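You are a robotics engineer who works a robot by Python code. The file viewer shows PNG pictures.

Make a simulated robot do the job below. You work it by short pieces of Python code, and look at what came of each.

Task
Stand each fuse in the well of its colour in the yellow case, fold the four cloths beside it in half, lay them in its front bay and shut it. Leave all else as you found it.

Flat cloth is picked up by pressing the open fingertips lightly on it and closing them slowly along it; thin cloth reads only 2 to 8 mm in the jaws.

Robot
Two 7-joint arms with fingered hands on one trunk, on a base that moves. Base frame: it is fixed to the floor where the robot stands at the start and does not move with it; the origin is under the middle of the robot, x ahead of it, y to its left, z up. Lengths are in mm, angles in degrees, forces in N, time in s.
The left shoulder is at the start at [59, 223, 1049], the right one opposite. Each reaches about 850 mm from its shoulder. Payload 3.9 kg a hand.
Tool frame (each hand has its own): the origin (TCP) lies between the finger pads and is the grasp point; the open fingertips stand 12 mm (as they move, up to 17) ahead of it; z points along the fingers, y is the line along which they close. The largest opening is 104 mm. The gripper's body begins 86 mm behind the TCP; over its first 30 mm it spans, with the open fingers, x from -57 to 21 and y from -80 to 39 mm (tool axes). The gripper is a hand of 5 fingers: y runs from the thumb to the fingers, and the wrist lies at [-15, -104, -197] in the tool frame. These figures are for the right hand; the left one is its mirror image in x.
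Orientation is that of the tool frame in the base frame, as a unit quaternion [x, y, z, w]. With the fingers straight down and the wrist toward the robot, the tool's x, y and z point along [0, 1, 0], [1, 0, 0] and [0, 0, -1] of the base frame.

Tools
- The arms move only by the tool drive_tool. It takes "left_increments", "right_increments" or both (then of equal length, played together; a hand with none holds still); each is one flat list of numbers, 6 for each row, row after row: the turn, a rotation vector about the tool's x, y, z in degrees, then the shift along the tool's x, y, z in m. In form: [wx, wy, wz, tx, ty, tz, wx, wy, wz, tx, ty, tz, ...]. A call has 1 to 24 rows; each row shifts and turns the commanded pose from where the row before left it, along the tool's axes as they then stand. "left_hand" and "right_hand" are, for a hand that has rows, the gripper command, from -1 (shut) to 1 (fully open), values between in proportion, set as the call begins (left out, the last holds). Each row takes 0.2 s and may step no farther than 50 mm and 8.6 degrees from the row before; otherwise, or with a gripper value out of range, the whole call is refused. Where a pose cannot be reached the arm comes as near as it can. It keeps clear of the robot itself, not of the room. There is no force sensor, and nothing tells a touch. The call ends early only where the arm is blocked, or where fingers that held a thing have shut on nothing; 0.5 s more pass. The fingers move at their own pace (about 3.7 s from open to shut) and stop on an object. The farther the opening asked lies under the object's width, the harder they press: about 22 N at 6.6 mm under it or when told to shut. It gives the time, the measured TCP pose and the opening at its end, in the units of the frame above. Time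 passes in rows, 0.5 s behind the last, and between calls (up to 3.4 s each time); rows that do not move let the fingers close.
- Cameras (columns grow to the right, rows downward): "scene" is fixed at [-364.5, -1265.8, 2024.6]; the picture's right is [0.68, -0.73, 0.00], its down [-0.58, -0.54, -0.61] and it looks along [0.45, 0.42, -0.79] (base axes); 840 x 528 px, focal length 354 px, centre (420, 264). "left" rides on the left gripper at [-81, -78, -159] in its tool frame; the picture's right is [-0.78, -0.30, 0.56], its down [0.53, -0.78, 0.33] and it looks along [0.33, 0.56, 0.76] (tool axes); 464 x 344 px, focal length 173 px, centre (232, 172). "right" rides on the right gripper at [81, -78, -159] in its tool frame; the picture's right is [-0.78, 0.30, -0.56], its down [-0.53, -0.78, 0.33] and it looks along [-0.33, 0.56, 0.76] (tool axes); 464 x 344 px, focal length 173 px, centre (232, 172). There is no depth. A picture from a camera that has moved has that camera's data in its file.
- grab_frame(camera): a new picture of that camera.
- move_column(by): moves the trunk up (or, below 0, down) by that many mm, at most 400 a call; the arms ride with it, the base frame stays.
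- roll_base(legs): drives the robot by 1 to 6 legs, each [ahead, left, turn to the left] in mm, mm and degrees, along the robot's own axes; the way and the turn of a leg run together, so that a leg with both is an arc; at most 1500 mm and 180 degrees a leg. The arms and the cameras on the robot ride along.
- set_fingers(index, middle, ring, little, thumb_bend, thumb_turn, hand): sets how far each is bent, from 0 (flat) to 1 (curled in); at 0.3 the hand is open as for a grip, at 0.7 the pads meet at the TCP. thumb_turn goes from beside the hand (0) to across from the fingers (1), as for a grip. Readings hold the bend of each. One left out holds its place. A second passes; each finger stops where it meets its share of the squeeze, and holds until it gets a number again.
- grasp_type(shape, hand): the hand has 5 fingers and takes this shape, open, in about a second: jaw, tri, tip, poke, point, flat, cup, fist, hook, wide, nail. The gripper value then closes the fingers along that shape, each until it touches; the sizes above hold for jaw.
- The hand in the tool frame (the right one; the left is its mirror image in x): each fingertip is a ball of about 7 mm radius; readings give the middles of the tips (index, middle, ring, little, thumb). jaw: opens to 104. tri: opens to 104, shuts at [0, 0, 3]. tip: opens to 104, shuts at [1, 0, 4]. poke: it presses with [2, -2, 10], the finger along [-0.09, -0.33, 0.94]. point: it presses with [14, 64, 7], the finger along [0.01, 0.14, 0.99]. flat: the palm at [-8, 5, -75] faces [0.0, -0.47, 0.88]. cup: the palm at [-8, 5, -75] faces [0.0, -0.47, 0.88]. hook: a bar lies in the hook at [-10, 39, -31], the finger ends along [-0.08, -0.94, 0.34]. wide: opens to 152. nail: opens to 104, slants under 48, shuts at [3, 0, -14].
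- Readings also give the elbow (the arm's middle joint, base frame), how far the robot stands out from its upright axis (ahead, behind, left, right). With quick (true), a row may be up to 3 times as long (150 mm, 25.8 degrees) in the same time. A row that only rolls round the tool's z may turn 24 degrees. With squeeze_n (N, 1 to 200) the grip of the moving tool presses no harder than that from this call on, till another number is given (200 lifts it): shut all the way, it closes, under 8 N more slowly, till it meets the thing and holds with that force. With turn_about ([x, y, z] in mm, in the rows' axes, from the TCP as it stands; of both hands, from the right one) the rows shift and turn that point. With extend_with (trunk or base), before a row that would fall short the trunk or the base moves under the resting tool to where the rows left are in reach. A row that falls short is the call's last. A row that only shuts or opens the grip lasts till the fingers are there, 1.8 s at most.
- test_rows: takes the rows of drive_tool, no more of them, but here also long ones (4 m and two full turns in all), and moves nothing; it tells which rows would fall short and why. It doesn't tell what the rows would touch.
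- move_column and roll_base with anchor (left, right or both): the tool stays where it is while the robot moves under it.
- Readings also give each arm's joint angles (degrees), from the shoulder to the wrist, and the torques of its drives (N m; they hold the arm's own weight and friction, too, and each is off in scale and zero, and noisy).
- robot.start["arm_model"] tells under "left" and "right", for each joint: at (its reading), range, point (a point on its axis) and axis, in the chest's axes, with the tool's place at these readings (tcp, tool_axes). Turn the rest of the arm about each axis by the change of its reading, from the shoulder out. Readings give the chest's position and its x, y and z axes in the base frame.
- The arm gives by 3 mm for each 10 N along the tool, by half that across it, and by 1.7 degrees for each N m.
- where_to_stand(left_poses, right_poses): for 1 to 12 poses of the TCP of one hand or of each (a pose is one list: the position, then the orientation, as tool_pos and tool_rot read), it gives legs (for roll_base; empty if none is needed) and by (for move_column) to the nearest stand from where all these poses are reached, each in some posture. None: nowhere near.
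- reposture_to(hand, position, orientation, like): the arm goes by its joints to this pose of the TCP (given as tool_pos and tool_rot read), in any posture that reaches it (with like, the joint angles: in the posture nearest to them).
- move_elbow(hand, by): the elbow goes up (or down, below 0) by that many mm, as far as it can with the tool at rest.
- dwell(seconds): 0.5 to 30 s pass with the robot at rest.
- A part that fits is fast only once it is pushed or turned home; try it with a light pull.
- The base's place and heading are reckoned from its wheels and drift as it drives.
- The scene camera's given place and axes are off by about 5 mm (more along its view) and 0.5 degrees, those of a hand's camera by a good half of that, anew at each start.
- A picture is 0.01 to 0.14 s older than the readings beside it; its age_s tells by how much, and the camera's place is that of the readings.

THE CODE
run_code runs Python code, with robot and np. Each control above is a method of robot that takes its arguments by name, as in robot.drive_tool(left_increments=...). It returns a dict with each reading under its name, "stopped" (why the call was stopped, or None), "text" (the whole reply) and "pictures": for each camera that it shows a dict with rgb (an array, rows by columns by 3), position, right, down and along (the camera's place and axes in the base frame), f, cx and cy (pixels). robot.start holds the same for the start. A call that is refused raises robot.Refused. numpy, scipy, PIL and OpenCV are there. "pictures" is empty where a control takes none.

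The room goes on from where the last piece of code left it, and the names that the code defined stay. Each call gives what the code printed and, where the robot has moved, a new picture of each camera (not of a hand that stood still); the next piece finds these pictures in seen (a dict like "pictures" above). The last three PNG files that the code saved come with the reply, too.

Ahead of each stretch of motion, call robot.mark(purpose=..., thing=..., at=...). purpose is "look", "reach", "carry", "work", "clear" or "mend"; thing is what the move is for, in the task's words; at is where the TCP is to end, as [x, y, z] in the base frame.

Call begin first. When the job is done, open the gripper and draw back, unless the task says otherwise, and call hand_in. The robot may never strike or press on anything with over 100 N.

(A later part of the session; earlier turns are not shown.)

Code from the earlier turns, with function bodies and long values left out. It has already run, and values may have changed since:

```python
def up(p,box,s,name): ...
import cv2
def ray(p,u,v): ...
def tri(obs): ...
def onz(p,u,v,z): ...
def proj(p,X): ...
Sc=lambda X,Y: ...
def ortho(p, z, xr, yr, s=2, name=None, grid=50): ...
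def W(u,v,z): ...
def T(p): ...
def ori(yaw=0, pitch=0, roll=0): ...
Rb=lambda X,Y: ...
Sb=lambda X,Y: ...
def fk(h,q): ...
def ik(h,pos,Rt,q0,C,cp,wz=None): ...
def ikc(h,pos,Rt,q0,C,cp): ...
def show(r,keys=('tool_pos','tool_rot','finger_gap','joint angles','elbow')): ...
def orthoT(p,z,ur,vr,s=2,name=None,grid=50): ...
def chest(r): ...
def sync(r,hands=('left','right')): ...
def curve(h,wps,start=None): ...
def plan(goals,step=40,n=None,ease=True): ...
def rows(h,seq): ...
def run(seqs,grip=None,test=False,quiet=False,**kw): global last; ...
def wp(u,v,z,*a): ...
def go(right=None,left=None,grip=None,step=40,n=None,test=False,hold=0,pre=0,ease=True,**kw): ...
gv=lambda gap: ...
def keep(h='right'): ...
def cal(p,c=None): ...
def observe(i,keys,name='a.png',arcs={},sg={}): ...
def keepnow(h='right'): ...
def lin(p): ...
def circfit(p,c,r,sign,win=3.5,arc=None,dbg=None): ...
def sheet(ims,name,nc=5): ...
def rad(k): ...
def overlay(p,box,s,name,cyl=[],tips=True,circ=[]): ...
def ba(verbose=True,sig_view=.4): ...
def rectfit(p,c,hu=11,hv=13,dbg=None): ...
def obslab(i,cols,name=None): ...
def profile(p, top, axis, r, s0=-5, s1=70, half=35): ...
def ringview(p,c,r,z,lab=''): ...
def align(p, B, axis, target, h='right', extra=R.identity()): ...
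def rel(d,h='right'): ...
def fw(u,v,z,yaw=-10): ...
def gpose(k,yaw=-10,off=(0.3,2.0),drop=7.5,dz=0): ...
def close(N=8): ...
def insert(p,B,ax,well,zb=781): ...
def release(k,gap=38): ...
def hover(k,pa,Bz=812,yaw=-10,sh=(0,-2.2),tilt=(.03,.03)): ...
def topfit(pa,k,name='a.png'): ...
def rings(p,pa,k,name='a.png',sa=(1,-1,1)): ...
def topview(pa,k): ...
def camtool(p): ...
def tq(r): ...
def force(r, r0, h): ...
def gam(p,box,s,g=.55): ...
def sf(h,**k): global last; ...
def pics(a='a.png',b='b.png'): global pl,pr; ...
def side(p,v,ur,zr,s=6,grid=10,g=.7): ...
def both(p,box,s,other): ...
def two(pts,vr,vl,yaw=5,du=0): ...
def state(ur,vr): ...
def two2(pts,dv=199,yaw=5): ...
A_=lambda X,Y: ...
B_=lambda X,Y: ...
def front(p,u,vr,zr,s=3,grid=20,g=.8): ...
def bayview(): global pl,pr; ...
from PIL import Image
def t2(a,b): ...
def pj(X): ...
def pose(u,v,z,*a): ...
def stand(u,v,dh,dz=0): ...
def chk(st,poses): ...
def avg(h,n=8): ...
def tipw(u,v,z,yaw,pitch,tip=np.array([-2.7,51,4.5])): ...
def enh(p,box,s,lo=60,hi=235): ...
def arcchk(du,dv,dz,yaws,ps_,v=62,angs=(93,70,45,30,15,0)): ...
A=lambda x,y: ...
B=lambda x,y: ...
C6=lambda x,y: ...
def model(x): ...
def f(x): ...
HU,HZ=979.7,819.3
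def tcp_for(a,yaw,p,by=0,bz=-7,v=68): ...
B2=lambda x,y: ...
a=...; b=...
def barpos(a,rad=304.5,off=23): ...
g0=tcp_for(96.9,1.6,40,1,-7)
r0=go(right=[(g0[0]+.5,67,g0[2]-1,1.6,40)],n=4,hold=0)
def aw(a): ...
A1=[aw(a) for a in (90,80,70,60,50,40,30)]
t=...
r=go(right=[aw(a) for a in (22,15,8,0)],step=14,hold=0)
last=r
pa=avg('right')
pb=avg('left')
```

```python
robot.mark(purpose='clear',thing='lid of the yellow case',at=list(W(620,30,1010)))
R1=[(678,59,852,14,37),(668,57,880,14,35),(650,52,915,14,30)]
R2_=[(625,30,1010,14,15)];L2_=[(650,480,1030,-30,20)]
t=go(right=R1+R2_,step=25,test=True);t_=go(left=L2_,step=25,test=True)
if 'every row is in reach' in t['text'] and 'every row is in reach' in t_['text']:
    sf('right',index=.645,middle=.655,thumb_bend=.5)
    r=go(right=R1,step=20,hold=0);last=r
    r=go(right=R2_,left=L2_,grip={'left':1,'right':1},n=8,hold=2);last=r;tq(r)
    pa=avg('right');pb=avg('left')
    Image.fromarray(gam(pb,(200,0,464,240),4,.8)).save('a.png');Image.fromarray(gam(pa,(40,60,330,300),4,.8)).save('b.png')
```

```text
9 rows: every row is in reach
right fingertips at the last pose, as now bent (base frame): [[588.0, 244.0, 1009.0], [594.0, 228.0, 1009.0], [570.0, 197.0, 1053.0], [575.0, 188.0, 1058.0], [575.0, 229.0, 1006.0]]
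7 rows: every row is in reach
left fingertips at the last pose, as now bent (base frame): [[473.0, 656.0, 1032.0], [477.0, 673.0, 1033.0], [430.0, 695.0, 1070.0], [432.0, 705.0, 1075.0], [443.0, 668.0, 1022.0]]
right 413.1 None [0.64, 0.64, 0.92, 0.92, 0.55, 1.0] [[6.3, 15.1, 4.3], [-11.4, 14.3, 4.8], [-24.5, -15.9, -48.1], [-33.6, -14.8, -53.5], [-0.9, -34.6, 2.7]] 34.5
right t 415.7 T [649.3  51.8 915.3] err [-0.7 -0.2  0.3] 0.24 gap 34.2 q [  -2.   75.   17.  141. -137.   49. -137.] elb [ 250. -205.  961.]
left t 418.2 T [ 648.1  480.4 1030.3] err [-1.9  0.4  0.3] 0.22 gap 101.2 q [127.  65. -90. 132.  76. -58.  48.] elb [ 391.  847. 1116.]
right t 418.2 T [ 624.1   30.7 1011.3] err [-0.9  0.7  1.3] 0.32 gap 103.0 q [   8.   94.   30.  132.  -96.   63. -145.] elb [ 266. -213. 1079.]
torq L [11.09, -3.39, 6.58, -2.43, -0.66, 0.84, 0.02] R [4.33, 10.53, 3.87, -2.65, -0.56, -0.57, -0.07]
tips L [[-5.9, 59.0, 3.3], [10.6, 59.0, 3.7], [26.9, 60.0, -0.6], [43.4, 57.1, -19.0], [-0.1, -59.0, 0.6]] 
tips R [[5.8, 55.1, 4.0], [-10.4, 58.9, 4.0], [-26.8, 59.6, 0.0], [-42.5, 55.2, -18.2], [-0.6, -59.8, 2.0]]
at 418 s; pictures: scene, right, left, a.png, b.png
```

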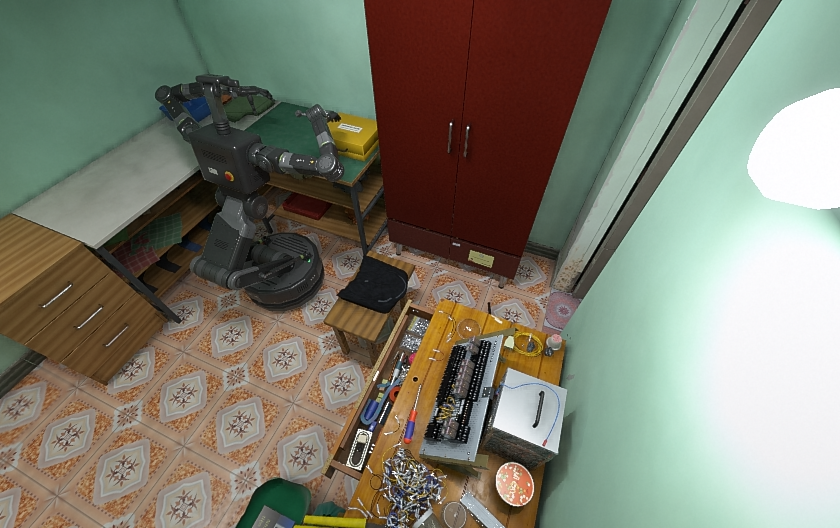

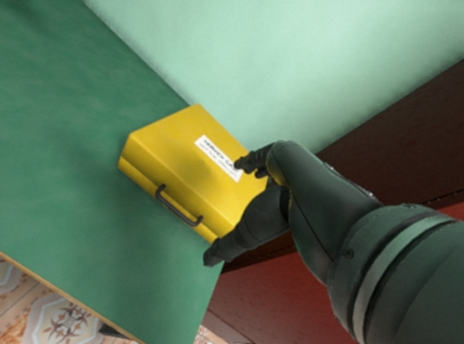

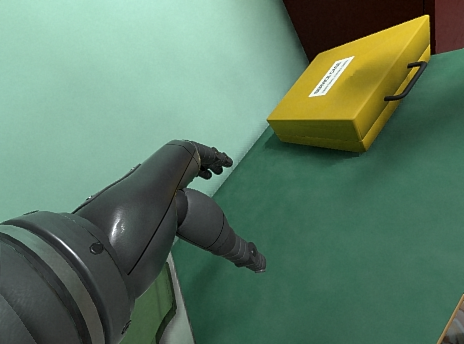

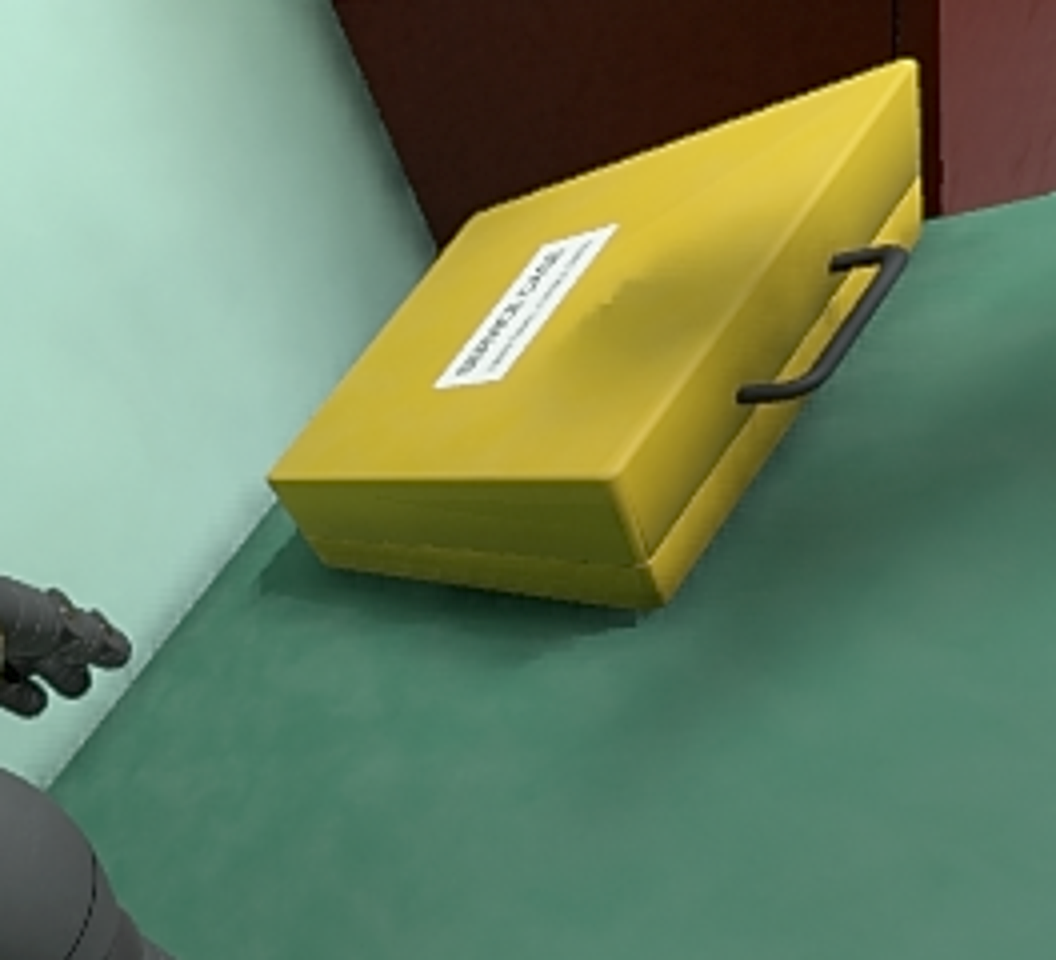

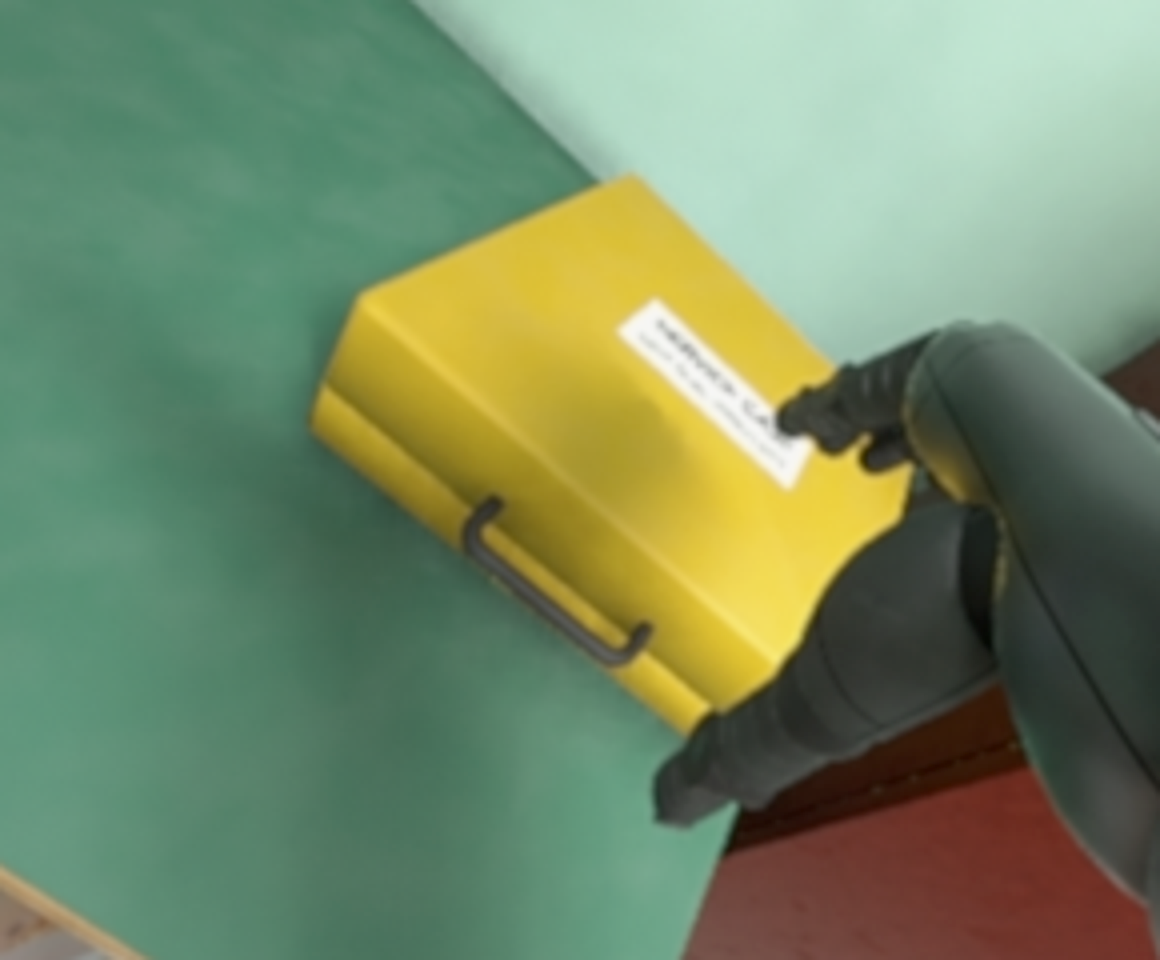

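```python
s0=robot.start['pictures']['scene'];s1=avg('scene')
Image.fromarray(np.vstack([gam(s0,(60,40,460,260),3,.8),gam(s1,(60,40,460,260),3,.8)])).save('a.png')
a=cv2.GaussianBlur(s0['rgb'].astype(np.float32),(0,0),1);b=cv2.GaussianBlur(s1['rgb'].astype(np.float32),(0,0),1)
b*=np.median(a/(b+1))
Image.fromarray(np.clip(np.abs(a-b).max(2)*4,0,255).astype(np.uint8)).resize((1260,792)).save('b.png')
```

```text
Traceback (most recent call last):
  File "code176", line 1, in <module>
    s0=robot.start['pictures']['scene'];s1=avg('scene')
                                           ~~~^^^^^^^^^
  File "code96", line 2, in avg
    p=keepnow(h);p['rgb']=np.mean([robot.grab_frame(camera=h)['pictures'][h]['rgb'].astype(float) for _ in range(n)],0).astype(np.uint8);return p
  File "code14", line 6, in keepnow
    p['tcp']=np.array(last[h+'_tool_pos']);p['rot']=R.from_quat(last[h+'_tool_rot']);p['tips']=np.array(last[h+'_fingertips']);p['h']=h;VIEWS.append(p);return p
                      ~~~~^^^^^^^^^^^^^^^
KeyError: 'scene_tool_pos'
at 418 s; pictures: none, as the robot has not moved
```

```python
s0=robot.start['pictures']['scene'];s1=robot.grab_frame(camera='scene')['pictures']['scene']
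Image.fromarray(np.vstack([gam(s0,(60,40,460,260),3,.8),gam(s1,(60,40,460,260),3,.8)])).save('a.png')
a=cv2.GaussianBlur(s0['rgb'].astype(np.float32),(0,0),1);b=cv2.GaussianBlur(s1['rgb'].astype(np.float32),(0,0),1)
b*=np.median(a/(b+1))
Image.fromarray(np.clip(np.abs(a-b).max(2)*4,0,255).astype(np.uint8)).resize((1260,792)).save('b.png')
```

```text
at 418 s; pictures: a.png, b.png
```

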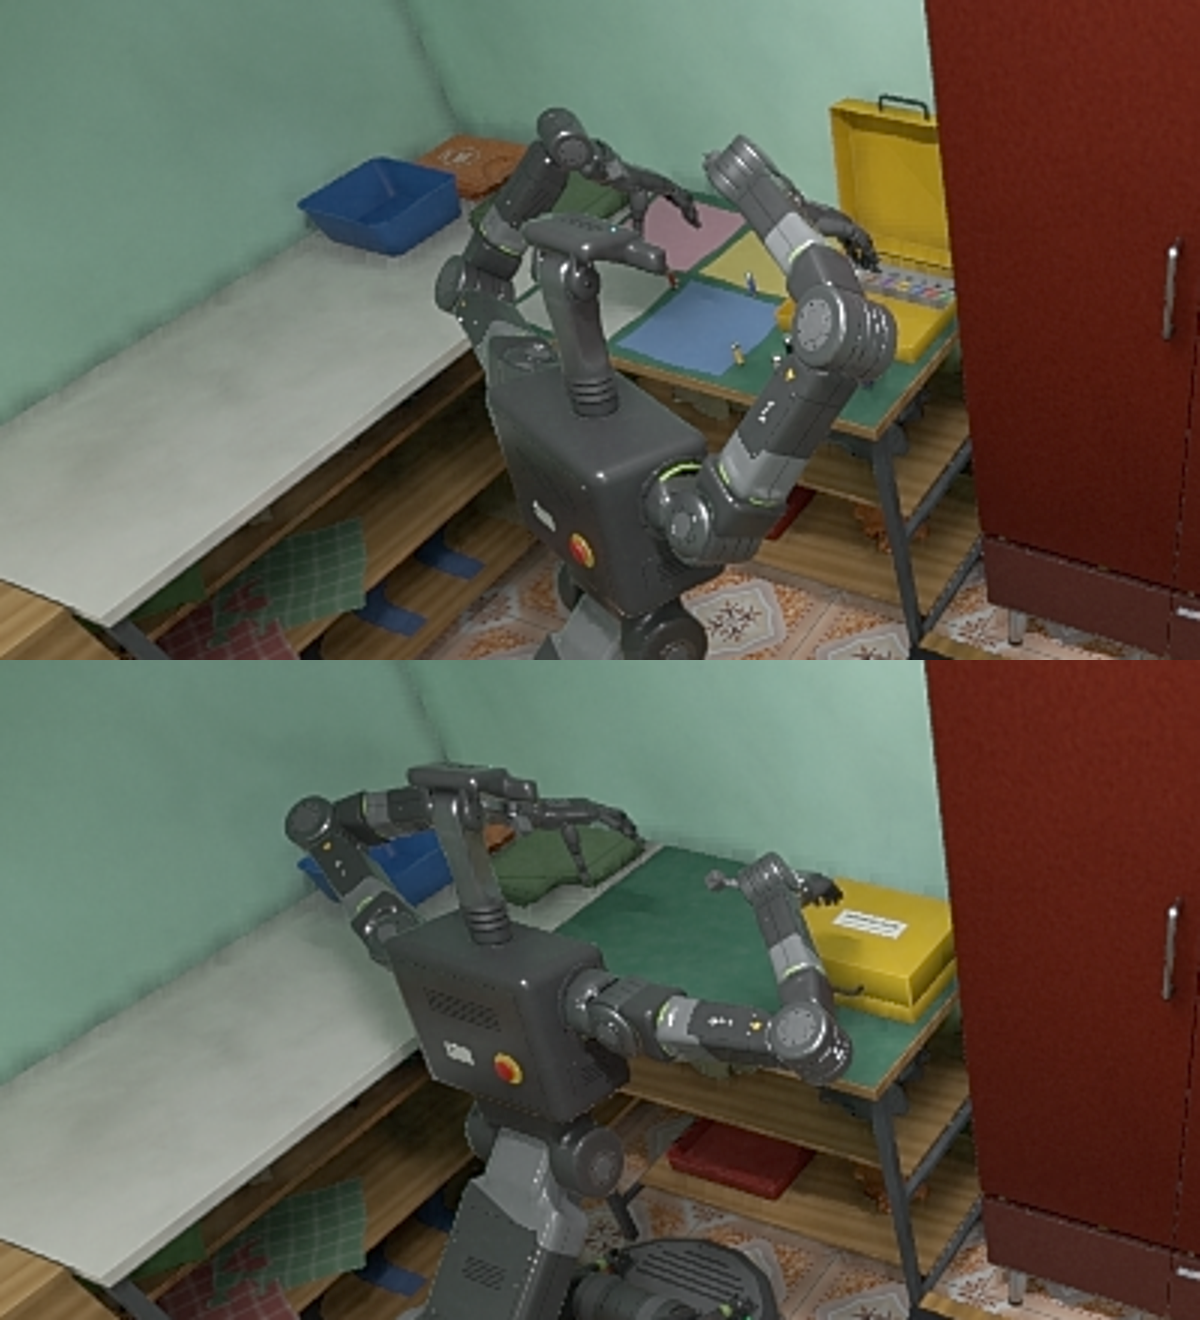

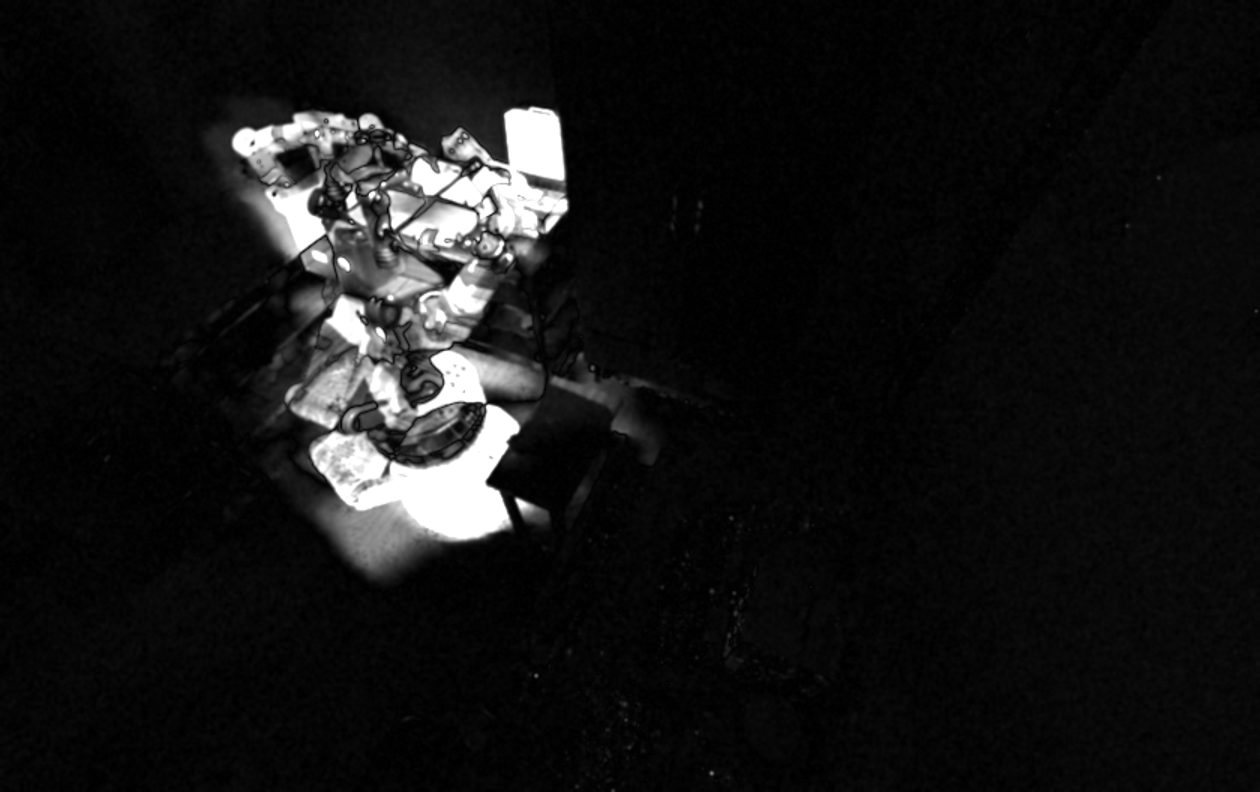

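Request:
hand_in()

```text
Handed in.
```

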